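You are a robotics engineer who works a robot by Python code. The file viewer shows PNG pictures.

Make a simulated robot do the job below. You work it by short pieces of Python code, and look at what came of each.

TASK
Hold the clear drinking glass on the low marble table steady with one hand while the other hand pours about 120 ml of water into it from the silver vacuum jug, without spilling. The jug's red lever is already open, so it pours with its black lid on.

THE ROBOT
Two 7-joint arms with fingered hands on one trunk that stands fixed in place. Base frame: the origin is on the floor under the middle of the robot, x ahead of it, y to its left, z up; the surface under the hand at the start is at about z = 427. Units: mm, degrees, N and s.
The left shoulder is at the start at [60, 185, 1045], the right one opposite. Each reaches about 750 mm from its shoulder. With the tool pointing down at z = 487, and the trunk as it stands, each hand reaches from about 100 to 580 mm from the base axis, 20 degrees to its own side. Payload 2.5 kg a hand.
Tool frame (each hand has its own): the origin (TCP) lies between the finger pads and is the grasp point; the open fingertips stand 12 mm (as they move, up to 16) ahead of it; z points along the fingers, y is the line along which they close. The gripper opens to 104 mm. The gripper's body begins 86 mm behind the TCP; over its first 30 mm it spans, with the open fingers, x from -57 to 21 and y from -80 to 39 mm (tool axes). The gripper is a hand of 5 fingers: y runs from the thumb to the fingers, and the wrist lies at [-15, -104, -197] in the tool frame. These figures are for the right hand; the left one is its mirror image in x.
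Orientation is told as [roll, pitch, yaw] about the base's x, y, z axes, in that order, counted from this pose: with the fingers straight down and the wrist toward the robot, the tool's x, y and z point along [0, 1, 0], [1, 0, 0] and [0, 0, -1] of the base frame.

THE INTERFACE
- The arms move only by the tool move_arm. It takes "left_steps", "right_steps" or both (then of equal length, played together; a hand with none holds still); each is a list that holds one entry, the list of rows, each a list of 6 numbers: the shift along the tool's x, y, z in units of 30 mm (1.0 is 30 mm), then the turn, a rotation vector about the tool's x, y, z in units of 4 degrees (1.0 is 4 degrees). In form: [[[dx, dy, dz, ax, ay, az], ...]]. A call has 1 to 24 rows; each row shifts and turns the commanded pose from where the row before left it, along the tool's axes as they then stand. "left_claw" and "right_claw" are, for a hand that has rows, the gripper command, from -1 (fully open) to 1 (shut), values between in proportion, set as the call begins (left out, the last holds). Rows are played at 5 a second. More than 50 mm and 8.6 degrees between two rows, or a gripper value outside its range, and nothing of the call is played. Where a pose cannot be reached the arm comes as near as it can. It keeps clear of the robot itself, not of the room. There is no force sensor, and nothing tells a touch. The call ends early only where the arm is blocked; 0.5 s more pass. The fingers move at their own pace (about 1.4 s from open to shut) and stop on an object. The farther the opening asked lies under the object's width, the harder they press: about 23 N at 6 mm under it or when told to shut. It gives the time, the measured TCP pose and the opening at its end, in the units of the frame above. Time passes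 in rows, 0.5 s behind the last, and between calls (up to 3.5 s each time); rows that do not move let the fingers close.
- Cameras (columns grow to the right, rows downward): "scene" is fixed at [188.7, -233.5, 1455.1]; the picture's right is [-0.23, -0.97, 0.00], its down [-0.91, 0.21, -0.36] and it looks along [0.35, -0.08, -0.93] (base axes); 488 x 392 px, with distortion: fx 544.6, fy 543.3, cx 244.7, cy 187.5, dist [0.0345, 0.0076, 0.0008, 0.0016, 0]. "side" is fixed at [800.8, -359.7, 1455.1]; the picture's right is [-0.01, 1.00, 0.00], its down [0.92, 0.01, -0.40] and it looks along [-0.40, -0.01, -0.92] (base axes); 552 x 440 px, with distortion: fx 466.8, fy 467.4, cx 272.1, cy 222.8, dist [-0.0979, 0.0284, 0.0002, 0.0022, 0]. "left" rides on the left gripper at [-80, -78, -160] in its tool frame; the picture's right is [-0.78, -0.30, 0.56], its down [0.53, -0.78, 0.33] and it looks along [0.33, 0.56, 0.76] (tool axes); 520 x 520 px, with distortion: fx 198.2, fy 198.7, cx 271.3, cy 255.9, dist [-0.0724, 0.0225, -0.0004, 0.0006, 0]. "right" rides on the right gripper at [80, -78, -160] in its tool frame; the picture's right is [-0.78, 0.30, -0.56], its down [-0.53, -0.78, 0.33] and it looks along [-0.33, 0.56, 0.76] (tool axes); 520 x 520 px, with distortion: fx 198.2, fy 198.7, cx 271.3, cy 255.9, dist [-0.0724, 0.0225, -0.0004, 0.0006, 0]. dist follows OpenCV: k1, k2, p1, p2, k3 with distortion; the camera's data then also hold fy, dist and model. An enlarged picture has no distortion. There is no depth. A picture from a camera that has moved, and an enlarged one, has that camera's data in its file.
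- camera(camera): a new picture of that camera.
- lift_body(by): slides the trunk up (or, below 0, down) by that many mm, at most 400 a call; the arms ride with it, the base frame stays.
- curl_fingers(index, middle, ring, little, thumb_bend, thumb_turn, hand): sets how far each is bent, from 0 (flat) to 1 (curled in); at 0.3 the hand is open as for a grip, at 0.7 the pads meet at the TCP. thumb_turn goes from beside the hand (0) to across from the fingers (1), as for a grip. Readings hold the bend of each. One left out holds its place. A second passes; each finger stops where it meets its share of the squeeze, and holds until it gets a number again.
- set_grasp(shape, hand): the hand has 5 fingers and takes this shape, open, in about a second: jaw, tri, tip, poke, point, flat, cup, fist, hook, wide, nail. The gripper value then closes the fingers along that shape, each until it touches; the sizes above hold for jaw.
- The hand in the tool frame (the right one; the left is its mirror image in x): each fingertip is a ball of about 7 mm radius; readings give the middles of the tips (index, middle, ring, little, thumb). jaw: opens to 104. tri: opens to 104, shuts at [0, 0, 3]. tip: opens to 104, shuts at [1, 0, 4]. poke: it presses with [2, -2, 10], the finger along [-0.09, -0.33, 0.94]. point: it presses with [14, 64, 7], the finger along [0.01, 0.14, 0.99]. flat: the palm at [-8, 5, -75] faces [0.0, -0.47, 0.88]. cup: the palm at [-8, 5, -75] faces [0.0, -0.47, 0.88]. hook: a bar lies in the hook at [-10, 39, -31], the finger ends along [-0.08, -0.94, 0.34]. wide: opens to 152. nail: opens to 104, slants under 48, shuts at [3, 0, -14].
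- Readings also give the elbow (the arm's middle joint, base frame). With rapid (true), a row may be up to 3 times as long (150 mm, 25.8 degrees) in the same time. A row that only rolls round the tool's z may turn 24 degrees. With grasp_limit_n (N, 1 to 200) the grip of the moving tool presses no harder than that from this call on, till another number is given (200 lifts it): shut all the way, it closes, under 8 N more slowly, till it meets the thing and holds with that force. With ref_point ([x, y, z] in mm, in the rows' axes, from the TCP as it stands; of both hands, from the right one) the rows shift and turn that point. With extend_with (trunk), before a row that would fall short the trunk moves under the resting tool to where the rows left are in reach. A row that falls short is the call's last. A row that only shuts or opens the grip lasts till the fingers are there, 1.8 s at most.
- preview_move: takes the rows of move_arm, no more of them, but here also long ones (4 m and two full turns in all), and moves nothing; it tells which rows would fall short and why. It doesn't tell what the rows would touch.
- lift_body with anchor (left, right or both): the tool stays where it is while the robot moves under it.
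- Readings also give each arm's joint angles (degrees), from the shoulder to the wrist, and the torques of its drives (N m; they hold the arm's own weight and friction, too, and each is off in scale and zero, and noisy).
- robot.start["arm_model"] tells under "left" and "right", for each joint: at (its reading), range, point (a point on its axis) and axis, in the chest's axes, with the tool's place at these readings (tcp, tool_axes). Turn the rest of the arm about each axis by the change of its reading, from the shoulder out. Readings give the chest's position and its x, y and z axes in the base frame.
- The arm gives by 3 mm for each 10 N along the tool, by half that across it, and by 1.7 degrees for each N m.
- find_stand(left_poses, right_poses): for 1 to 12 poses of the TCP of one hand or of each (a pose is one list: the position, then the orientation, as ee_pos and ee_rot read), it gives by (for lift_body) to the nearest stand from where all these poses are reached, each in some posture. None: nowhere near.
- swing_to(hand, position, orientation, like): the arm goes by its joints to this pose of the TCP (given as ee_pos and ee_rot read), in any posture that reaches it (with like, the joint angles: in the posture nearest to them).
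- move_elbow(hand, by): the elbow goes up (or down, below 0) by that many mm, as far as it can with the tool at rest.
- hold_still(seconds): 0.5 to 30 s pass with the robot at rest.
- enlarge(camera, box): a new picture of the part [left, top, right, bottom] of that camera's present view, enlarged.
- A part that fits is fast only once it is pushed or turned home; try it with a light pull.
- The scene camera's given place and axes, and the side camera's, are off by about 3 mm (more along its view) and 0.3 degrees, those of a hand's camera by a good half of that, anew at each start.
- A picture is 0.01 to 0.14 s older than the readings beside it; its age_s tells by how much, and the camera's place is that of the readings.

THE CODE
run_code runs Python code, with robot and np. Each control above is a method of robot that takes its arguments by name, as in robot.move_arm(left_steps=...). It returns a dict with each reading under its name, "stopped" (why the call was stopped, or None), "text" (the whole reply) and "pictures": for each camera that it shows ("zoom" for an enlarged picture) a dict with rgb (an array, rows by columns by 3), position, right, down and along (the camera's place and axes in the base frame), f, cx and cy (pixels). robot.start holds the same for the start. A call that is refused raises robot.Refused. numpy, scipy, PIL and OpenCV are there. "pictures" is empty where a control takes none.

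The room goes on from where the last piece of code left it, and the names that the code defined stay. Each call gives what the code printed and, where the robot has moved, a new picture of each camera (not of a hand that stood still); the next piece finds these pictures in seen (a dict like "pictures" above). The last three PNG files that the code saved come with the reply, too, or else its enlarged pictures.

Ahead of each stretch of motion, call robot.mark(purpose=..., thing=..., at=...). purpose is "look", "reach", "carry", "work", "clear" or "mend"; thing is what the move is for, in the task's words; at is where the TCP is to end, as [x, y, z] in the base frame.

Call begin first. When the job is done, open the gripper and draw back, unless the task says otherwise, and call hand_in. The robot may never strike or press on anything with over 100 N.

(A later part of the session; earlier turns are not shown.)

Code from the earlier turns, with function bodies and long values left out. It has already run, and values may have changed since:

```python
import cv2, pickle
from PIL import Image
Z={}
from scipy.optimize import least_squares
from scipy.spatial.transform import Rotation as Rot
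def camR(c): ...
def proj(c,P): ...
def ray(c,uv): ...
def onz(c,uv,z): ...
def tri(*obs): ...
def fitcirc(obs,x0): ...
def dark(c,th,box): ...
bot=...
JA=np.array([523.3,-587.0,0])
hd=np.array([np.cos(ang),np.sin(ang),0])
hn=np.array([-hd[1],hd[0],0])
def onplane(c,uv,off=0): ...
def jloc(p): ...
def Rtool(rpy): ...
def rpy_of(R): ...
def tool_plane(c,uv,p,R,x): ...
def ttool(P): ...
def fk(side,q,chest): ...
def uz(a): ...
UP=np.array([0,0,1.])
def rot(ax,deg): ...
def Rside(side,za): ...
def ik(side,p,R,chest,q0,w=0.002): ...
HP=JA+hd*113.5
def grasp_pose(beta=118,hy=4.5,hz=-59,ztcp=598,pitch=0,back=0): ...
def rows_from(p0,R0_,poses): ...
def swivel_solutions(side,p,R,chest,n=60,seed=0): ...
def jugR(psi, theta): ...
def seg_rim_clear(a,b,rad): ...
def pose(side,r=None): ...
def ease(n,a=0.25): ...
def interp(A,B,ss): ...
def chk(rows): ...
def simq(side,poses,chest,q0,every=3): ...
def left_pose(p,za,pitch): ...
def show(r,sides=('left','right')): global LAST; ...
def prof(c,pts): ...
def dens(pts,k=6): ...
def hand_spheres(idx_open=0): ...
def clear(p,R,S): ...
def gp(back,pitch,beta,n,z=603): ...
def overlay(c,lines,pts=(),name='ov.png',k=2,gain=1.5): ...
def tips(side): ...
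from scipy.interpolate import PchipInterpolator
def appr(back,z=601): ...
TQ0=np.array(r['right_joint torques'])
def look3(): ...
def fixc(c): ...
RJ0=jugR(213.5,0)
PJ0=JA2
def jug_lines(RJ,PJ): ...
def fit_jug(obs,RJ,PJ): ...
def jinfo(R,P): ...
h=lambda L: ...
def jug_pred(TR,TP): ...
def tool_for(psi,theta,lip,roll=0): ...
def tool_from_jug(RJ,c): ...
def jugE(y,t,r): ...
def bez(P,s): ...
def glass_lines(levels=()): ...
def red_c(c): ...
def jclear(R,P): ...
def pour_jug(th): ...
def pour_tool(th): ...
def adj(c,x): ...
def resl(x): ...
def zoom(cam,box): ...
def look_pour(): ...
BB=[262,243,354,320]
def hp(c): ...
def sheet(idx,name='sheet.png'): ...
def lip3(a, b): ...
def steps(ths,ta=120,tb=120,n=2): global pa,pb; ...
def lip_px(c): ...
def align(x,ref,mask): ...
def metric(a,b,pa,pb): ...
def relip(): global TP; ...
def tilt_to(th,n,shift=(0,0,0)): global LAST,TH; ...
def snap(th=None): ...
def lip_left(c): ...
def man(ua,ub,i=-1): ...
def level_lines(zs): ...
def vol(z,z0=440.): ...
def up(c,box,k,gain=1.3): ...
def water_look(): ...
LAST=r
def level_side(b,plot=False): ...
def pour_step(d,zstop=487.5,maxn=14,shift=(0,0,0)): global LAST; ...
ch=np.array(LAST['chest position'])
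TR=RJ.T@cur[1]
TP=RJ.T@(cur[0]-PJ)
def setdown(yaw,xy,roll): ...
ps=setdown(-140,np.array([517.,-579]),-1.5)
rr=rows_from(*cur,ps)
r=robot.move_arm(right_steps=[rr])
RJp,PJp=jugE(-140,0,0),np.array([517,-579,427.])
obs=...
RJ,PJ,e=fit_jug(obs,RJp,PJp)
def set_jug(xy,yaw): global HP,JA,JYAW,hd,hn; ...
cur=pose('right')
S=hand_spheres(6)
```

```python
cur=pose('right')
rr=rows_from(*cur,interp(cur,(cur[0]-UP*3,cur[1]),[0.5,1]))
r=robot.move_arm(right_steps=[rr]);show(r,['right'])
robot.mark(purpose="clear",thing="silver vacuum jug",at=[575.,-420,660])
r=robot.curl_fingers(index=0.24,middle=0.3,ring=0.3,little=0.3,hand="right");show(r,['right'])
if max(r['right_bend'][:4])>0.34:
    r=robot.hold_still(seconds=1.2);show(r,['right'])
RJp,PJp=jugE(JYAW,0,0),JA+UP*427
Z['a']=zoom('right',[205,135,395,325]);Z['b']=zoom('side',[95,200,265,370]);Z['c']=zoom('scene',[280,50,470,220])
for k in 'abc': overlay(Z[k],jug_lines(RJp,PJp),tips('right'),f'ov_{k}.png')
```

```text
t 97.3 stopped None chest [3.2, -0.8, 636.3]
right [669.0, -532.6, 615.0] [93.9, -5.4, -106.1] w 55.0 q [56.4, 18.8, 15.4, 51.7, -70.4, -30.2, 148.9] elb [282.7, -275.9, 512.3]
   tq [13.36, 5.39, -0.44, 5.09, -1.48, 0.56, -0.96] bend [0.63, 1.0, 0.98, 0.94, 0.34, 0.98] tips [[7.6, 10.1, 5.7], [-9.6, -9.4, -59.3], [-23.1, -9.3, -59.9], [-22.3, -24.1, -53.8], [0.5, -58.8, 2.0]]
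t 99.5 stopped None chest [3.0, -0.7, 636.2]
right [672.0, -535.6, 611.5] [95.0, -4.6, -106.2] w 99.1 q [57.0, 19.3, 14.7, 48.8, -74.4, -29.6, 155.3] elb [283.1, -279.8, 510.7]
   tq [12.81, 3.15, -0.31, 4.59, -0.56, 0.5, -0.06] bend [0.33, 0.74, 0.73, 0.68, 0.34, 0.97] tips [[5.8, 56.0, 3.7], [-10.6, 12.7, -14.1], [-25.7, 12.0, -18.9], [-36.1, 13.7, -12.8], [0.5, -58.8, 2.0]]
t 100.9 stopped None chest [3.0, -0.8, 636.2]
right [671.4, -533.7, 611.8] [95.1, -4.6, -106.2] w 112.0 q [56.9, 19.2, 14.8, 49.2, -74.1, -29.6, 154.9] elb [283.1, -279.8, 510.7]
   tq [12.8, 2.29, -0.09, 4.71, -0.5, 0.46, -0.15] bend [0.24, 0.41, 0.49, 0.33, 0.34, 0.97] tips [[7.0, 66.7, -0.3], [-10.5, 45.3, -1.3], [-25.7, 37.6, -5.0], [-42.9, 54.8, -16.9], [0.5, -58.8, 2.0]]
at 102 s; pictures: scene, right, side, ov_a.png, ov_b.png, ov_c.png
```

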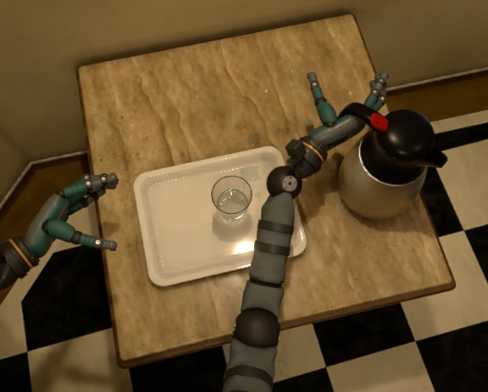

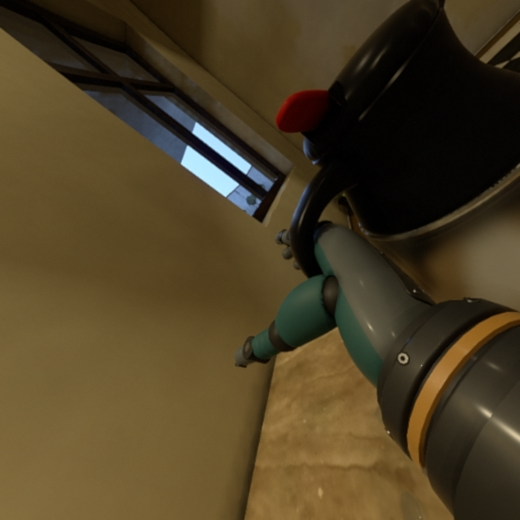

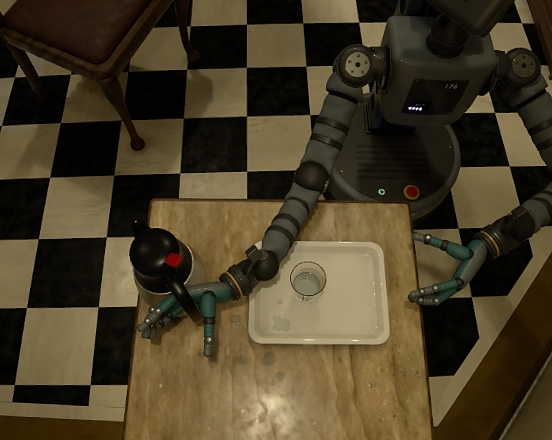

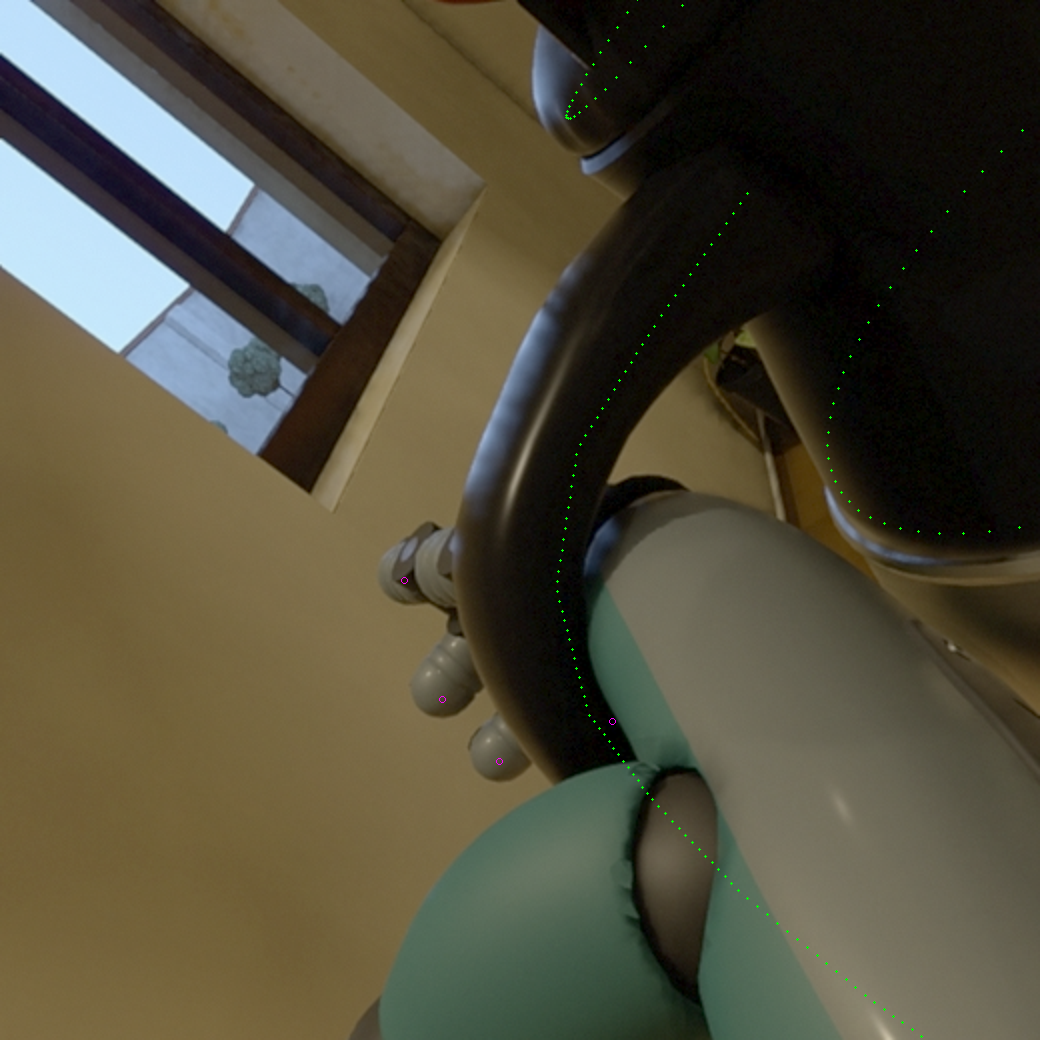

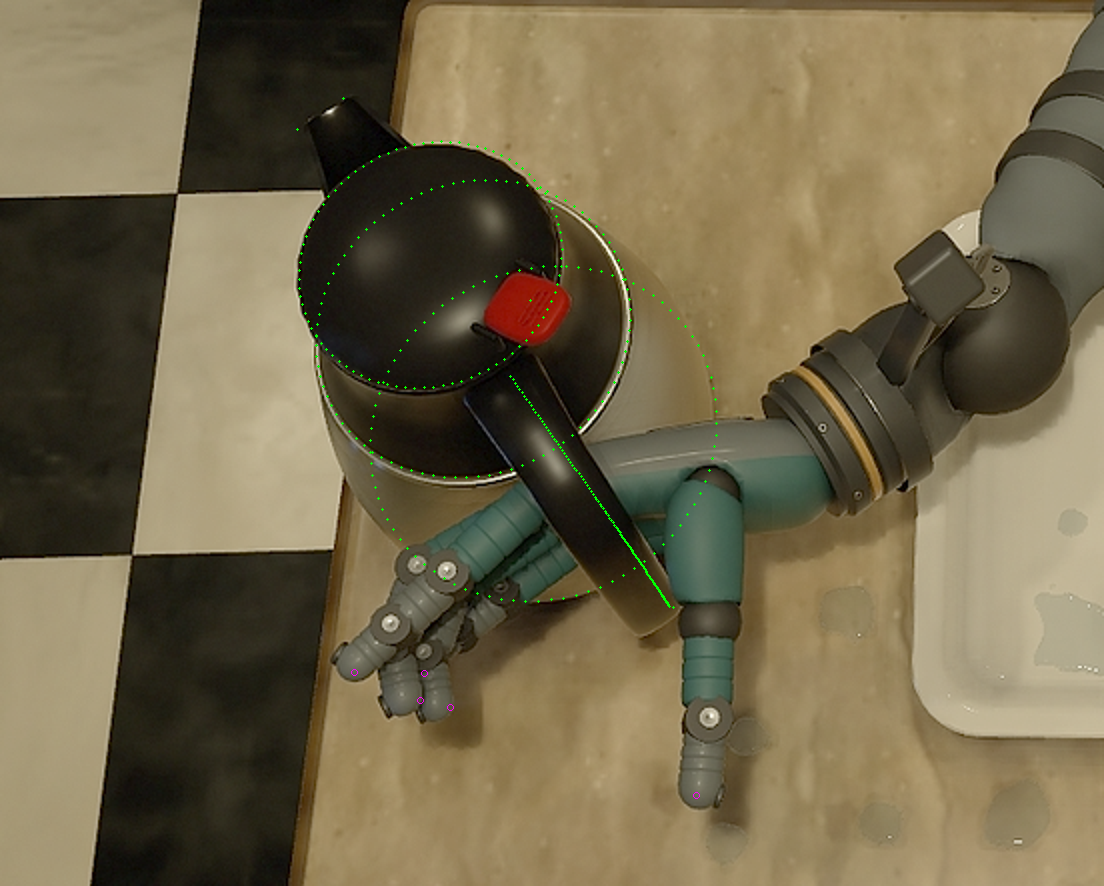

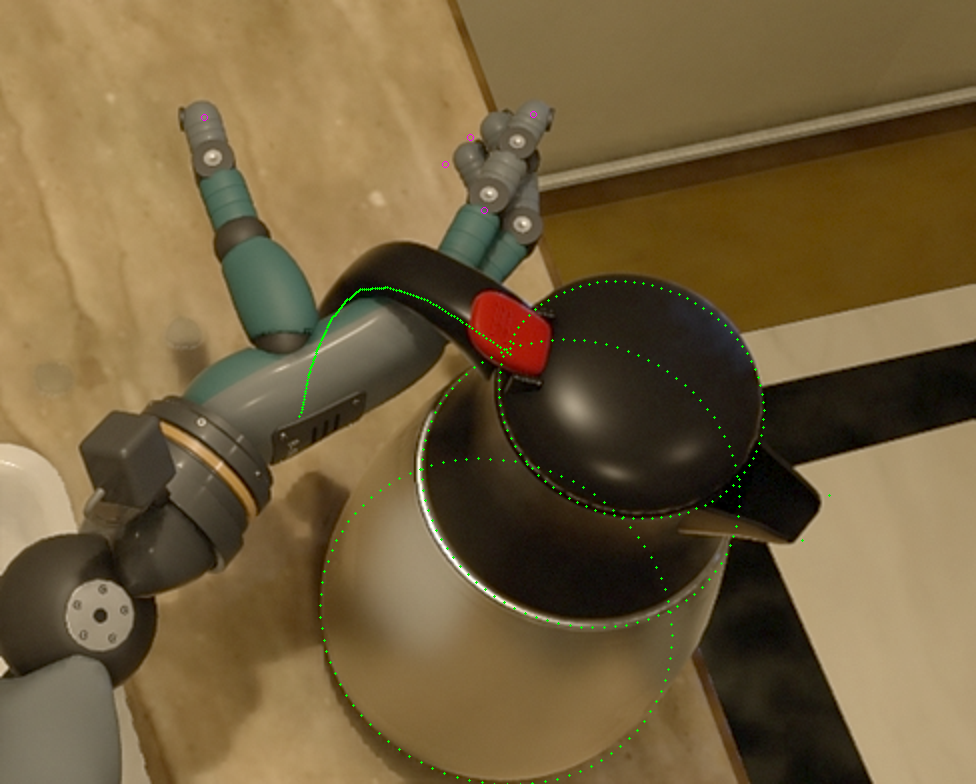

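```python
obs=[(Z['b'],'lever',red_c(Z['b'])),(Z['c'],'lever',red_c(Z['c'])),(Z['b'],'sL',h((355,97))),(Z['b'],'sR',h((304,126))),(Z['c'],'sL',h((793,542))),(Z['c'],'sR',h((821,502))),
 (Z['b'],'ring',h([(628,320),(612,250),(562,204),(604,402),(460,484),(372,456),(327,397)])),(Z['c'],'ring',h([(419,470),(437,537),(502,601),(592,627),(682,603),(438,405)]))]
RJ,PJ,e=fit_jug(obs,RJp,PJp);print(e);jinfo(RJ,PJ)
cc=PJ+RJ@np.array([0,0,180.]);set_jug(cc[:2],Rot.from_matrix(RJ).as_euler('ZYX',degrees=True)[0]);print(JA,JYAW)
def grasp_pose(beta=118,hy=4.5,hz=-59,ztcp=598,pitch=0,back=0):
    R=Rside('right',JYAW+beta);piv=HP+UP*(ztcp+6)
    p=piv-R@np.array([6,hy,hz])+hn*back;Q=rot(hd,pitch)
    return piv+Q@(p-piv),Q@R
cur=pose('right');S=hand_spheres(7)
def fres(x):
    p,R=gp(x[0],x[1],x[2],x[3],x[4]);return np.r_[p-cur[0],Rot.from_matrix(R@cur[1].T).as_rotvec()*200]
s=least_squares(fres,[0,-5,126,35,603]);print('now back,pitch,beta,n,z',s.x,s.fun,np.round(clear(*cur,S),1))
X0=s.x
WPo=[]
for back,pitch,beta,z in ((0,-3,127,603),(10,1,126,602),(25,5,125,601),(40,9,124,601),(55,12,123,601),(70,14,122,601),(85,17,122,601),(100,19,122,602),(120,22,122,605),(150,25,122,612)):
    best=max(((min(clear(*gp(back,pitch,beta,n,z),S)),n) for n in np.arange(20,52,1.)))
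    WPo.append((back,pitch,beta,best[1],z));print(WPo[-1],np.round(clear(*gp(back,pitch,beta,best[1],z),S),1))
```

```text
0.5938977764506326
jug yaw,tilt,roll [-144.8   -0.5   -0. ] base [ 513.6 -579.   425.5] lowest [ 571.7 -541.7  424.9] lip [ 455.  -622.7  656.1]
[ 514.8 -578.1    0. ] -144.8056409012804
now back,pitch,beta,n,z [-14.6  -6.9 128.8  40.1 605.4] [-0.   0.  -0.   0.8 -1.1  0.2] [ 4.7 -3.5]
(0, -3, 127, np.float64(37.0), 603) [4.6 3.8]
(10, 1, 126, np.float64(36.0), 602) [6.4 5.6]
(25, 5, 125, np.float64(36.0), 601) [6.  5.2]
(40, 9, 124, np.float64(35.0), 601) [4.5 3.9]
(55, 12, 123, np.float64(33.0), 601) [5.3 5.3]
(70, 14, 122, np.float64(27.0), 601) [6.3 6.8]
(85, 17, 122, np.float64(22.0), 601) [11.6 11.1]
(100, 19, 122, np.float64(20.0), 602) [17.8 11.1]
(120, 22, 122, np.float64(20.0), 605) [28.8 20.2]
(150, 25, 122, np.float64(51.0), 612) [68.  47.5]
at 102 s; pictures: none, as the robot has not moved
```

```python
W2=np.array([tuple(X0),(0,-3,127,37.5,603),(10,1,126,36.5,602),(25,5.5,125,36,601),(40,9.5,124,35,601),(55,12.5,123,32.5,601),(70,15,122,27.5,601),(85,17.5,122,23,601),(100,19.5,122,21,602),(120,22,122,22,606),(150,24,122,25,630),(185,24,122,28,680)],float)
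f2=PchipInterpolator(W2[:,0],W2[:,1:])
t=np.linspace(0,1,2001);v=np.interp(t,[0,0.15,0.55,0.8,1],[0.15,0.7,1.0,1.7,0.3]);sc=np.cumsum(v);sc=(sc-sc[0])/(sc[-1]-sc[0])
backs=X0[0]+(185-X0[0])*np.interp(np.arange(1,25)/24,t,sc)
ps=[gp(b,*f2(b)) for b in backs]
q=np.array(LAST['right_joint angles']);ch=np.array(LAST['chest position']);worst=1e9
for b,(p,R) in zip(backs,ps):
    q,e=ik('right',p,R,ch,q,w=0.05);pts=fk('right',q,ch)[2]
    g=min(seg_rim_clear(pts[3],pts[5],35),seg_rim_clear(pts[5],p+R@np.array([-15,-40,-110]),38));worst=min(worst,g)
    print(round(b),p,np.round(clear(p,R,S)),'glass',round(g),'elb',pts[3],q[4:])
rr=rows_from(*cur,ps);print(chk(rr));pv=robot.preview_move(right_steps=[rr]);print(pv['text'])
```

```text
-13 [ 670.  -532.5  610.8] [ 5. -2.] glass 22 elb [ 284.4 -276.7  514.5] [-74.7 -30.  156.1]
-9 [ 667.8 -530.4  609.2] [ 5. -1.] glass 20 elb [ 284.1 -273.3  511.4] [-72.9 -31.  153.4]
-4 [ 664.6 -527.4  607. ] [5. 2.] glass 18 elb [ 283.8 -268.5  507.5] [-70.2 -32.6 149.3]
1 [ 660.8 -523.4  604.5] [5. 4.] glass 16 elb [ 283.7 -262.4  503.7] [-66.6 -34.9 144.1]
8 [ 656.6 -518.7  602.1] [7. 5.] glass 18 elb [ 284.5 -255.8  501.2] [-62.4 -38.1 138. ]
15 [ 652.6 -513.5  600.4] [7. 5.] glass 20 elb [ 285.2 -249.8  499.2] [-59.5 -41.2 133.4]
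22 [ 648.5 -508.   599.5] [6. 5.] glass 23 elb [ 285.8 -244.1  497.6] [-57.4 -44.3 129.8]
29 [ 644.1 -502.3  599.5] [6. 4.] glass 28 elb [ 286.9 -238.4  497. ] [-55.7 -47.5 126.5]
36 [ 639.4 -496.6  600.1] [5. 4.] glass 33 elb [ 288.3 -232.8  497.2] [-54.6 -50.7 123.6]
44 [ 634.4 -490.9  601.3] [4. 4.] glass 39 elb [ 289.6 -227.5  497.5] [-53.9 -53.9 121.1]
52 [ 628.8 -485.5  603. ] [5. 5.] glass 45 elb [ 290.6 -222.4  497.7] [-53.6 -56.8 119. ]
61 [ 622.5 -480.4  605.1] [5. 5.] glass 51 elb [ 291.7 -217.4  498.1] [-53.6 -59.8 117.1]
69 [ 615.3 -475.6  607.7] [7. 6.] glass 59 elb [ 292.4 -212.9  498.4] [-53.5 -62.7 115. ]
78 [ 607.8 -470.2  611. ] [10.  9.] glass 67 elb [ 293.3 -208.4  498.9] [-52.7 -65.6 112.2]
89 [ 600.4 -463.8  615.1] [14. 11.] glass 76 elb [ 294.6 -203.7  500.4] [-52.4 -68.8 109.7]
100 [ 593.3 -456.1  620.9] [19. 11.] glass 81 elb [ 296.6 -198.5  503.2] [-52.5 -72.  107.3]
112 [ 587.4 -446.8  628.8] [26. 15.] glass 89 elb [ 300.1 -192.9  509. ] [-53.  -75.5 105.2]
125 [ 581.3 -436.6  639.9] [33. 24.] glass 99 elb [ 304.2 -187.3  516.5] [-53.9 -79.1 103.2]
140 [ 575.3 -425.5  658.5] [42. 37.] glass 118 elb [ 310.3 -182.1  529.7] [-55.3 -83.  101. ]
154 [ 569.2 -414.2  679.2] [50. 55.] glass 134 elb [ 315.5 -177.2  542.9] [-56.9 -86.3  99.3]
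166 [ 563.9 -404.9  698.7] [58. 73.] glass 144 elb [ 319.7 -173.5  555.5] [-58.3 -88.8  97.9]
175 [ 559.7 -397.7  716. ] [64. 88.] glass 152 elb [ 323.1 -171.   567.7] [-59.5 -90.8  96.9]
181 [ 556.7 -392.6  729.4] [ 69. 100.] glass 157 elb [ 325.4 -169.4  577.7] [-60.4 -92.2  96.2]
185 [ 554.9 -389.5  737.8] [ 71. 107.] glass 160 elb [ 326.8 -168.4  584.3] [-60.9 -93.   95.8]
(np.float64(24.4), np.float64(2.8), 24)
every row is in reach
right fingertips at the last pose, as now bent (base frame): [[527.0, -451.0, 730.0], [531.0, -440.0, 714.0], [523.0, -434.0, 700.0], [505.0, -419.0, 693.0], [580.0, -337.0, 750.0]]
at 104 s; pictures: scene, side
```

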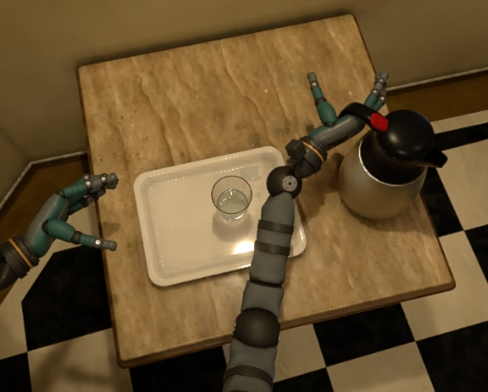

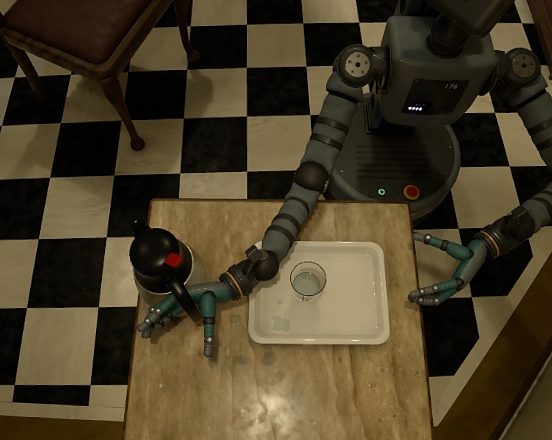

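```python
W2[1:5,1]=[-1,3,7,10.5];f2=PchipInterpolator(W2[:,0],W2[:,1:])
ps=[gp(b,*f2(b)) for b in backs];print([tuple(np.round(clear(p,R,S)).tolist()) for p,R in ps[:14]])
rr=rows_from(*cur,ps);pv=robot.preview_move(right_steps=[rr]);print(pv['text'])
if 'every row is in reach' in pv['text']:
    robot.mark(purpose="clear",thing="silver vacuum jug",at=[float(v) for v in ps[-1][0]])
    r=robot.move_arm(right_steps=[rr]);show(r)
    Z['a']=zoom('left',[265,270,345,350]);Z['b']=zoom('side',[95,190,405,400]);Z['c']=zoom('scene',[280,50,470,220])
    overlay(Z['a'],[],[],'ov_a.png');overlay(Z['b'],jug_lines(RJ0,PJ0),[],'ov_b.png');overlay(Z['c'],jug_lines(RJ0,PJ0),[],'ov_c.png')
```

```text
[(5.0, -2.0), (5.0, -1.0), (5.0, 2.0), (6.0, 3.0), (7.0, 5.0), (7.0, 5.0), (6.0, 5.0), (6.0, 5.0), (5.0, 4.0), (4.0, 4.0), (5.0, 5.0), (5.0, 5.0), (7.0, 6.0), (10.0, 9.0)]
every row is in reach
right fingertips at the last pose, as now bent (base frame): [[527.0, -451.0, 731.0], [531.0, -440.0, 714.0], [523.0, -434.0, 701.0], [505.0, -419.0, 693.0], [580.0, -337.0, 751.0]]
t 112.3 stopped None chest [2.8, 0.7, 635.2]
left [518.0, -88.1, 599.8] [-81.4, 3.2, -7.4] w 97.0 q [67.9, 32.0, -61.6, 95.0, 83.3, -26.1, 76.4] elb [287.8, 313.5, 554.8]
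   tq [10.96, -0.03, 5.78, 2.5, 0.02, 1.62, -0.11] bend [0.3, 0.3, 0.3, 0.32, 0.35, 0.97] tips [[-5.8, 58.7, 3.1], [10.5, 58.8, 4.1], [27.8, 59.3, 0.4], [42.6, 56.5, -18.0], [-0.1, -59.2, 1.0]]
right [556.1, -389.6, 738.8] [69.2, 12.4, -115.3] w 112.1 q [74.2, 9.6, -1.6, 88.0, -45.2, -105.3, 104.7] elb [322.8, -229.0, 581.4]
   tq [11.51, 0.35, 0.13, 1.15, -0.18, 1.03, -0.08] bend [0.24, 0.3, 0.3, 0.32, 0.34, 0.97] tips [[7.0, 66.7, -0.3], [-11.4, 59.3, 4.4], [-27.0, 60.6, 0.2], [-42.8, 56.0, -18.0], [0.5, -60.2, 2.0]]
at 114 s; pictures: scene, right, side, ov_a.png, ov_b.png, ov_c.png
```

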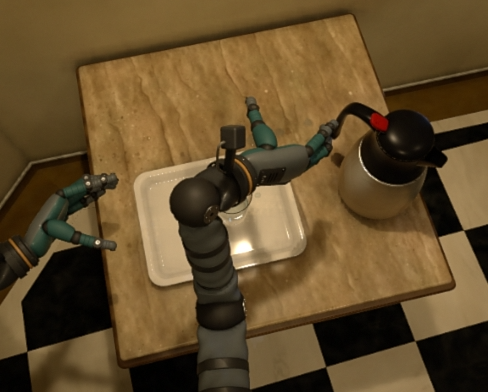

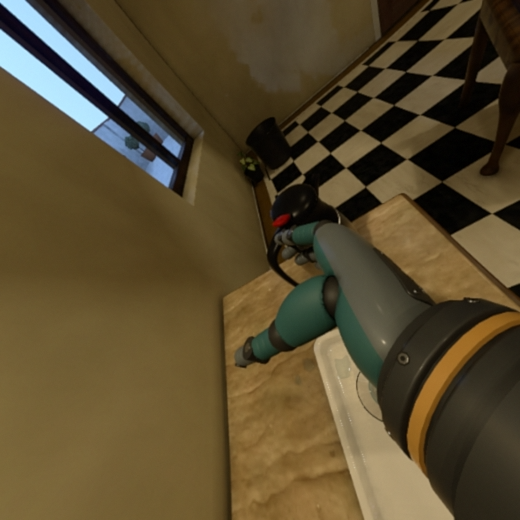

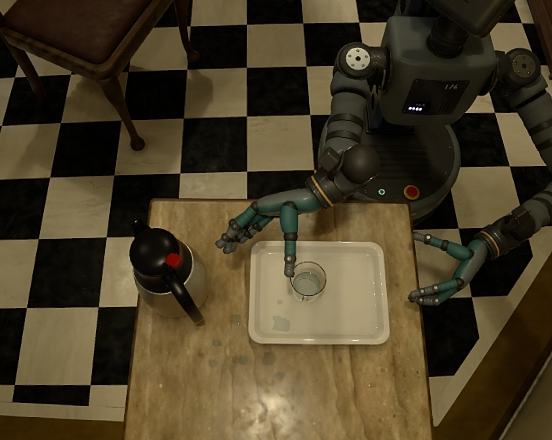

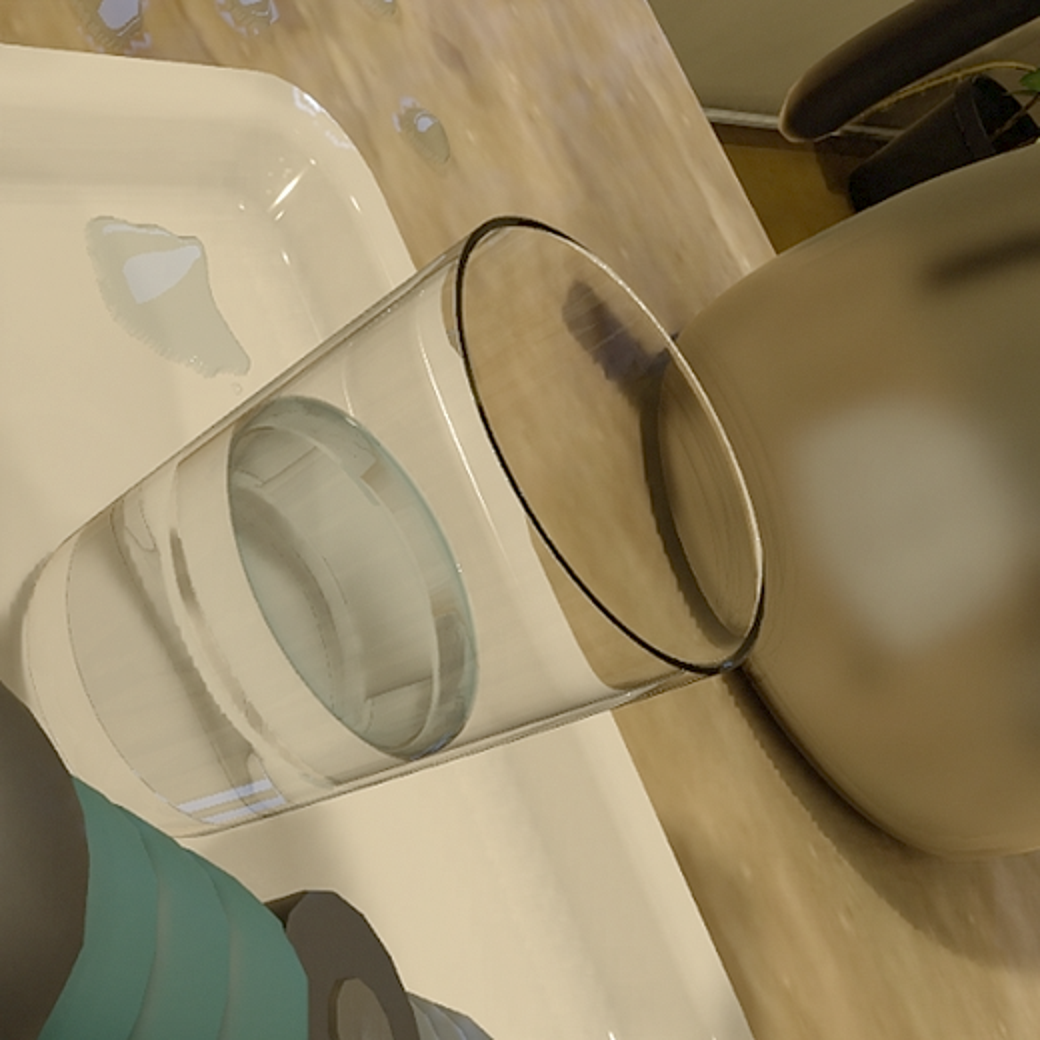

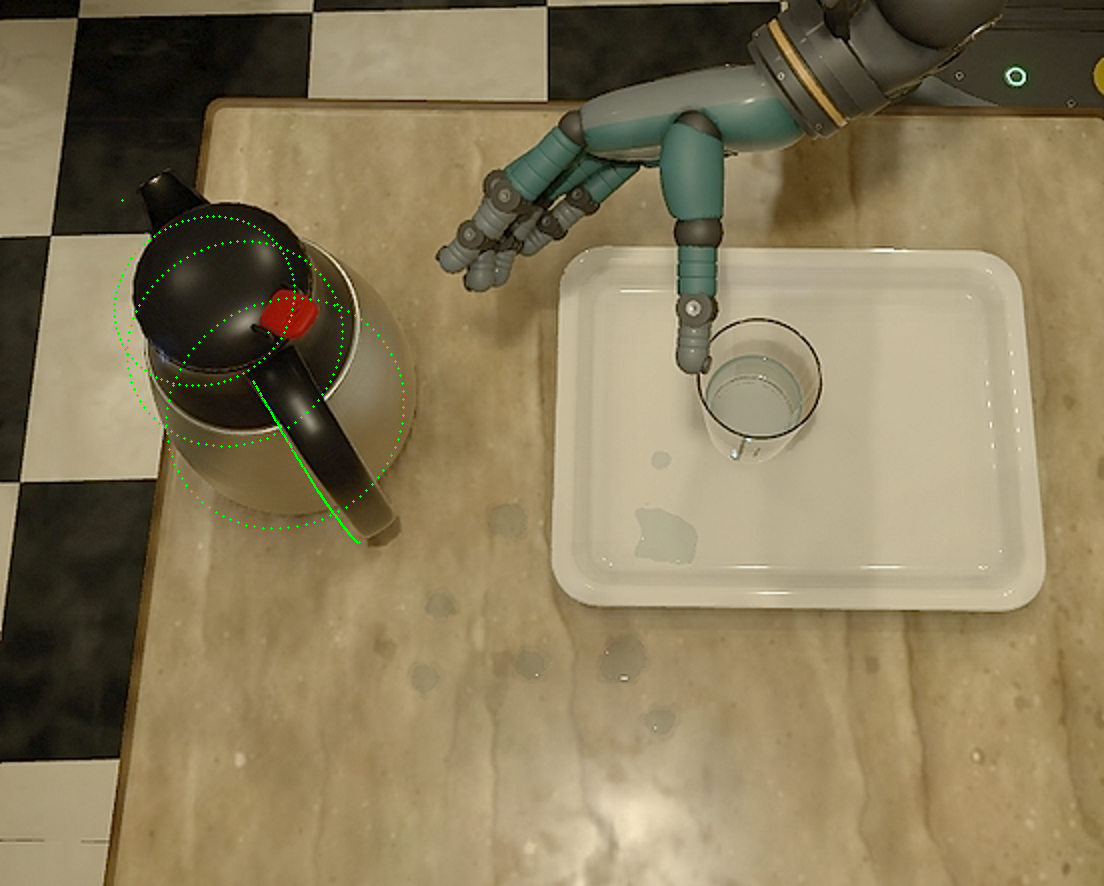

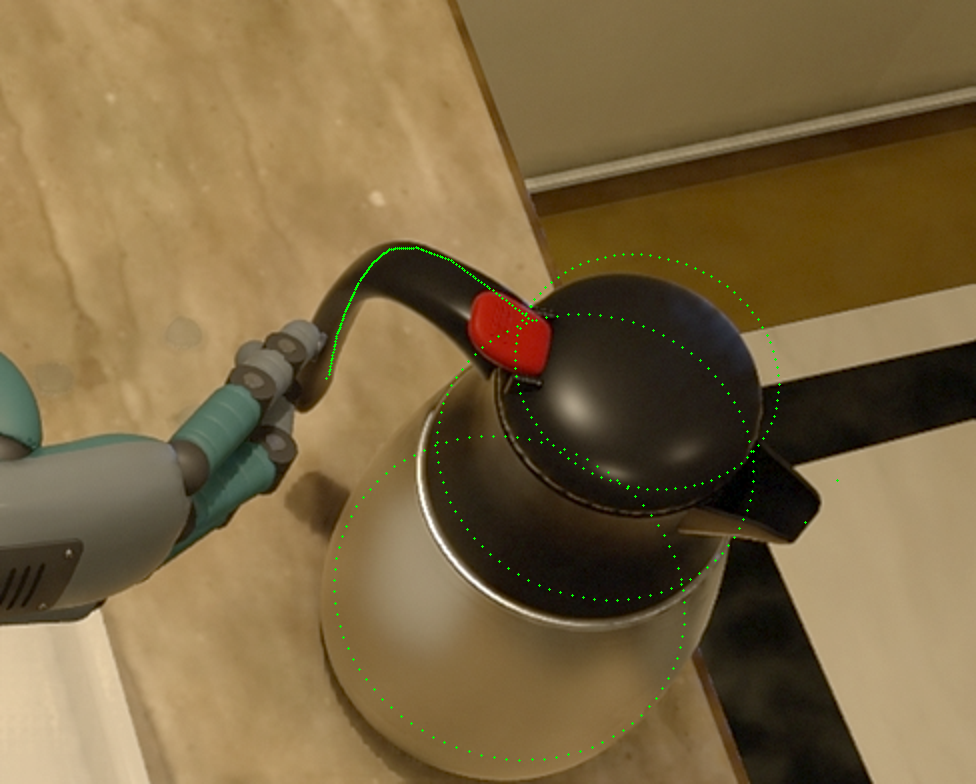

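```python
b=zoom('side',BB);print('side',level_side(b))
a=Z['a']
def zfit(pts,rfun):
    return least_squares(lambda z:[np.hypot(*(onz(a,u,z[0])[:2]-cx))-rfun(z[0]) for u in pts],[480.]).x[0]
rimp=h([(510,220),(460,290),(480,410),(560,560),(650,648),(720,671),(762,590),(735,460),(650,310)])
s=least_squares(lambda x:[np.hypot(*(onz(a,u,536.5)[:2]-x[:2]))-x[2] for u in rimp],[524,-289,36]).x;print('rim',s);cx=s[:2]
rin=lambda z:25.9+(z-440)*(35.2-25.9)/96.5
zw=zfit(h([(295,397),(231,460),(245,570),(310,690),(410,758),(477,660),(450,545),(380,445)]),rin)
zb=zfit(h([(70,570),(75,640),(110,720),(160,785)]),rin);zo=zfit(h([(30,610),(35,680),(70,760)]),lambda z:rin(z)+2)
print('water',zw,'inner bottom',zb,'outer bottom',zo,'ml',vol(zw),vol(488))
```

```text
side (np.float64(483.0), 0.086)
rim [ 524.3 -283.    35.8]
water 485.0471836998405 inner bottom 447.868443119393 outer bottom 438.48409938581034 ml 111.73462767001249 120.29846739294229
at 116 s; pictures: 276_zoom.png
```

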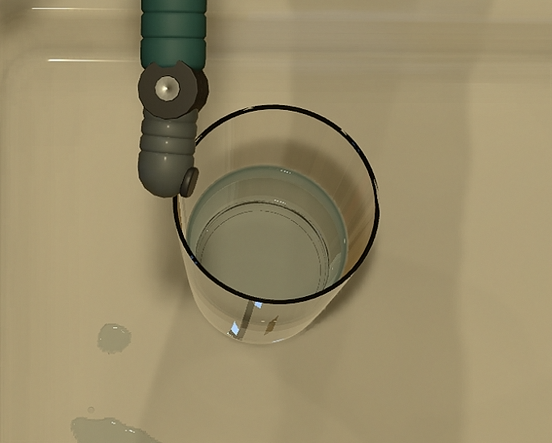

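```python
rb=[(274,106),(174,203),(379,206),(277,302),(203,135),(347,132),(205,273),(350,273)]
gf=least_squares(lambda x:[np.hypot(*(onz(b,u,536.5)[:2]-x[:2]))-x[2] for u in rb],[524,-289,36]).x;print('rim',gf)
GL=np.r_[gf[:2],0];print('side level',level_side(b))
def resl(x):
    c=adj(a,np.r_[x,0,0,0]);return np.r_[[np.hypot(*(onz(c,u,536.5)[:2]-GL[:2]))-36.2 for u in rimp],x*0.05]
s=least_squares(resl,np.zeros(3));print(s.x,s.fun);a2=adj(a,np.r_[s.x,0,0,0])
def zfit2(c,pts,rfun): 
    s=least_squares(lambda z:[np.hypot(*(onz(c,u,z[0])[:2]-GL[:2]))-rfun(z[0]) for u in pts],[460.]);return round(s.x[0],1),np.round(s.fun,1)
print('water',zfit2(a2,h([(295,397),(231,460),(245,570),(310,690),(410,758),(477,660),(450,545),(380,445)]),rin))
print('inner',zfit2(a2,h([(70,570),(75,640),(110,720),(160,785)]),rin));print('outer',zfit2(a2,h([(30,610),(35,680),(70,760)]),lambda z:rin(z)+2))
print('dark ring side+scene',fitcirc([(Z[k],bot[k]) for k in ('gs','gd')],[525,-289,445,25]))
print('thin ring',fitcirc([(Z['gs'],[(246,200),(200,218),(185,248),(290,213),(309,238)]),(Z['gd'],[(258,214),(215,229),(200,256),(300,230),(320,275)])],[525,-289,440,24]))
print('drop',tri((Z['gs'],(384,170)),(Z['gd'],(113,333))),tri((Z['gs'],(384,170)),(Z['gd'],(113,333)),(Z['gl'],(332,245))))
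GL0=np.array([525.1,-289.3,0])
def circ(z,r_,G): an=np.linspace(0,2*np.pi,60);return G+np.c_[r_*np.cos(an),r_*np.sin(an),np.full(60,z)]
overlay(Z['gl'],[circ(536.5,36.2,GL0),circ(440,25.9,GL0),circ(431,27,GL0)],[],'ov_a.png',gain=1.0)
overlay(a2,[circ(536.5,36.2,GL),circ(487,rin(487),GL),circ(440,25.9,GL),circ(431,27,GL)],[],'ov_b.png',gain=1.0)
```

```text
rim [ 524.6 -289.5   36.5]
side level (np.float64(485.0), 0.086)
[-1.6  1.1  0.2] [-0.4  0.3  1.   0.7 -0.   0.2 -0.1  0.6  1.  -0.1  0.1  0. ]
water (np.float64(484.6), array([-1. , -0.4, -0.3,  0.1,  0.4,  0.2,  0.6, -0.8]))
inner (np.float64(446.3), array([ 0.8,  0.4, -0.7, -0.3]))
outer (np.float64(436.9), array([-0.7,  0.2,  0.3]))
dark ring side+scene (array([ 525.8, -289.4,  440.1,   25.9]), np.float64(0.22079084547365024))
thin ring (array([ 525. , -289.3,  436.7,   23.3]), np.float64(0.24112463589460073))
drop (array([ 548.5, -344.5,  433.6]), [0.2, 0.2]) (array([ 549.4, -343.3,  432.8]), [1.2, 1.8, 3.0])
at 116 s; pictures: ov_a.png, ov_b.png
```

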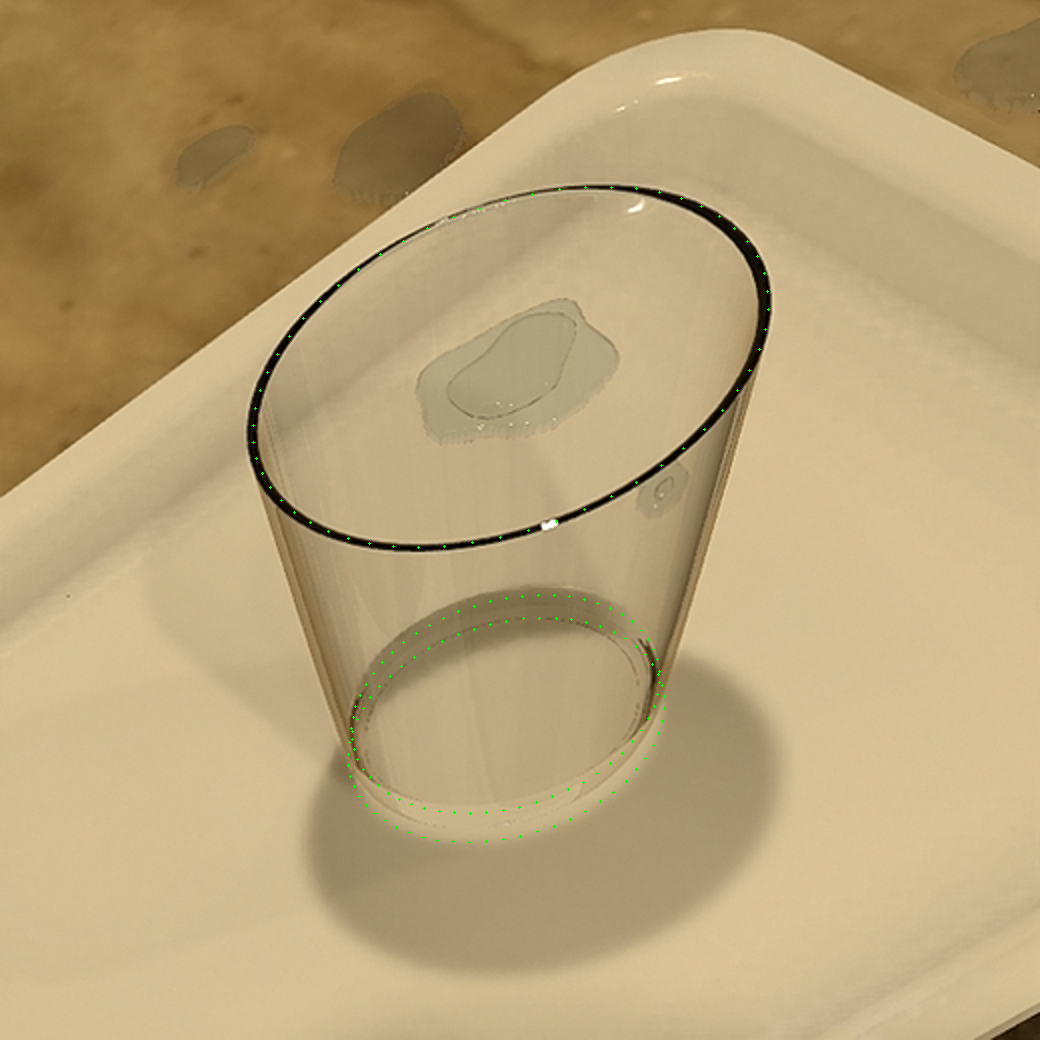

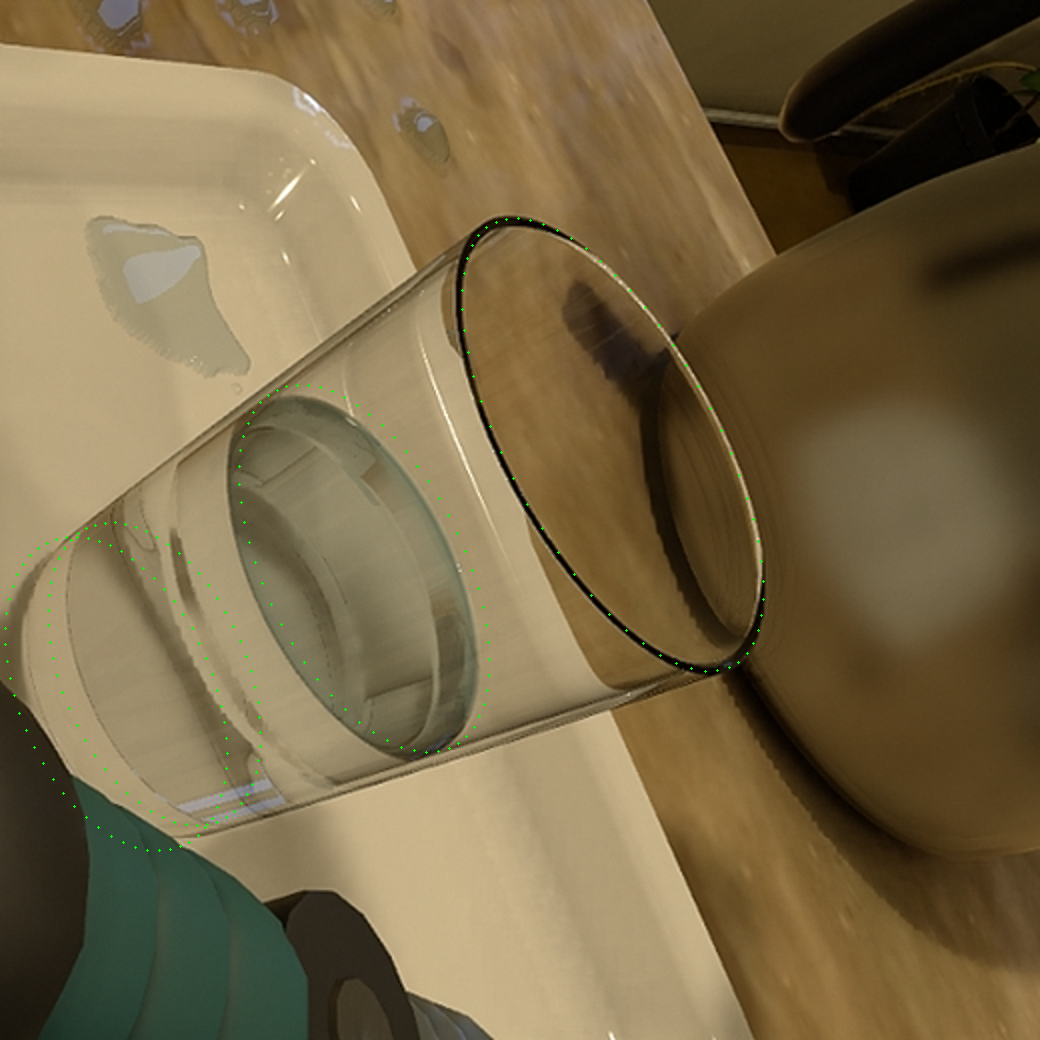

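```python
def enh(c,box,k):
    im=c['rgb'][box[1]:box[3],box[0]:box[2]].astype(np.float32);lo,hi=np.percentile(im,[0.5,99.7]);im=np.clip((im-lo)/(hi-lo),0,1)*255
    return cv2.resize(im.astype(np.uint8),None,fx=k,fy=k,interpolation=cv2.INTER_CUBIC)
def marks(c,im,box,k,G,dirs,zs):
    for d in dirs:
        for z in zs:
            r_=26.1+(z-444.5)*0.098
            u,v=(proj(c,G+uz(d)*r_+UP*z)[0]-box[:2]+0.5)*k;cv2.circle(im,(int(u),int(v)),2,(255,0,0),-1);cv2.putText(im,str(z),(int(u)+5,int(v)+3),0,0.35,(255,0,0),1)
    return im
box=[150,270,360,440];c=Z['gl'];dcam=np.degrees(np.arctan2(*(c['position']-GL0)[1::-1]))
Image.fromarray(marks(c,enh(c,box,5),box,5,GL0,(dcam,dcam+180),(432,436,440,444,448))).save('b1.png')
c=adj(zoom('left',[258,296,308,346]),np.r_[s.x,0,0,0]);LB=c;box=[0,0,520,520];dcam=np.degrees(np.arctan2(*(c['position']-GL)[1::-1]))
Image.fromarray(marks(c,enh(c,box,2),box,2,GL,(dcam,),(432,436,440,444,448,480,484,488))).save('b2.png')
c=Z['gs'];box=[150,165,340,355];dcam=np.degrees(np.arctan2(*(c['position']-GL0)[1::-1]))
Image.fromarray(marks(c,enh(c,box,5),box,5,GL0,(dcam,dcam+180),(432,440,448))).save('b3.png')
```

```text
at 118 s; pictures: b1.png, b2.png, b3.png
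```

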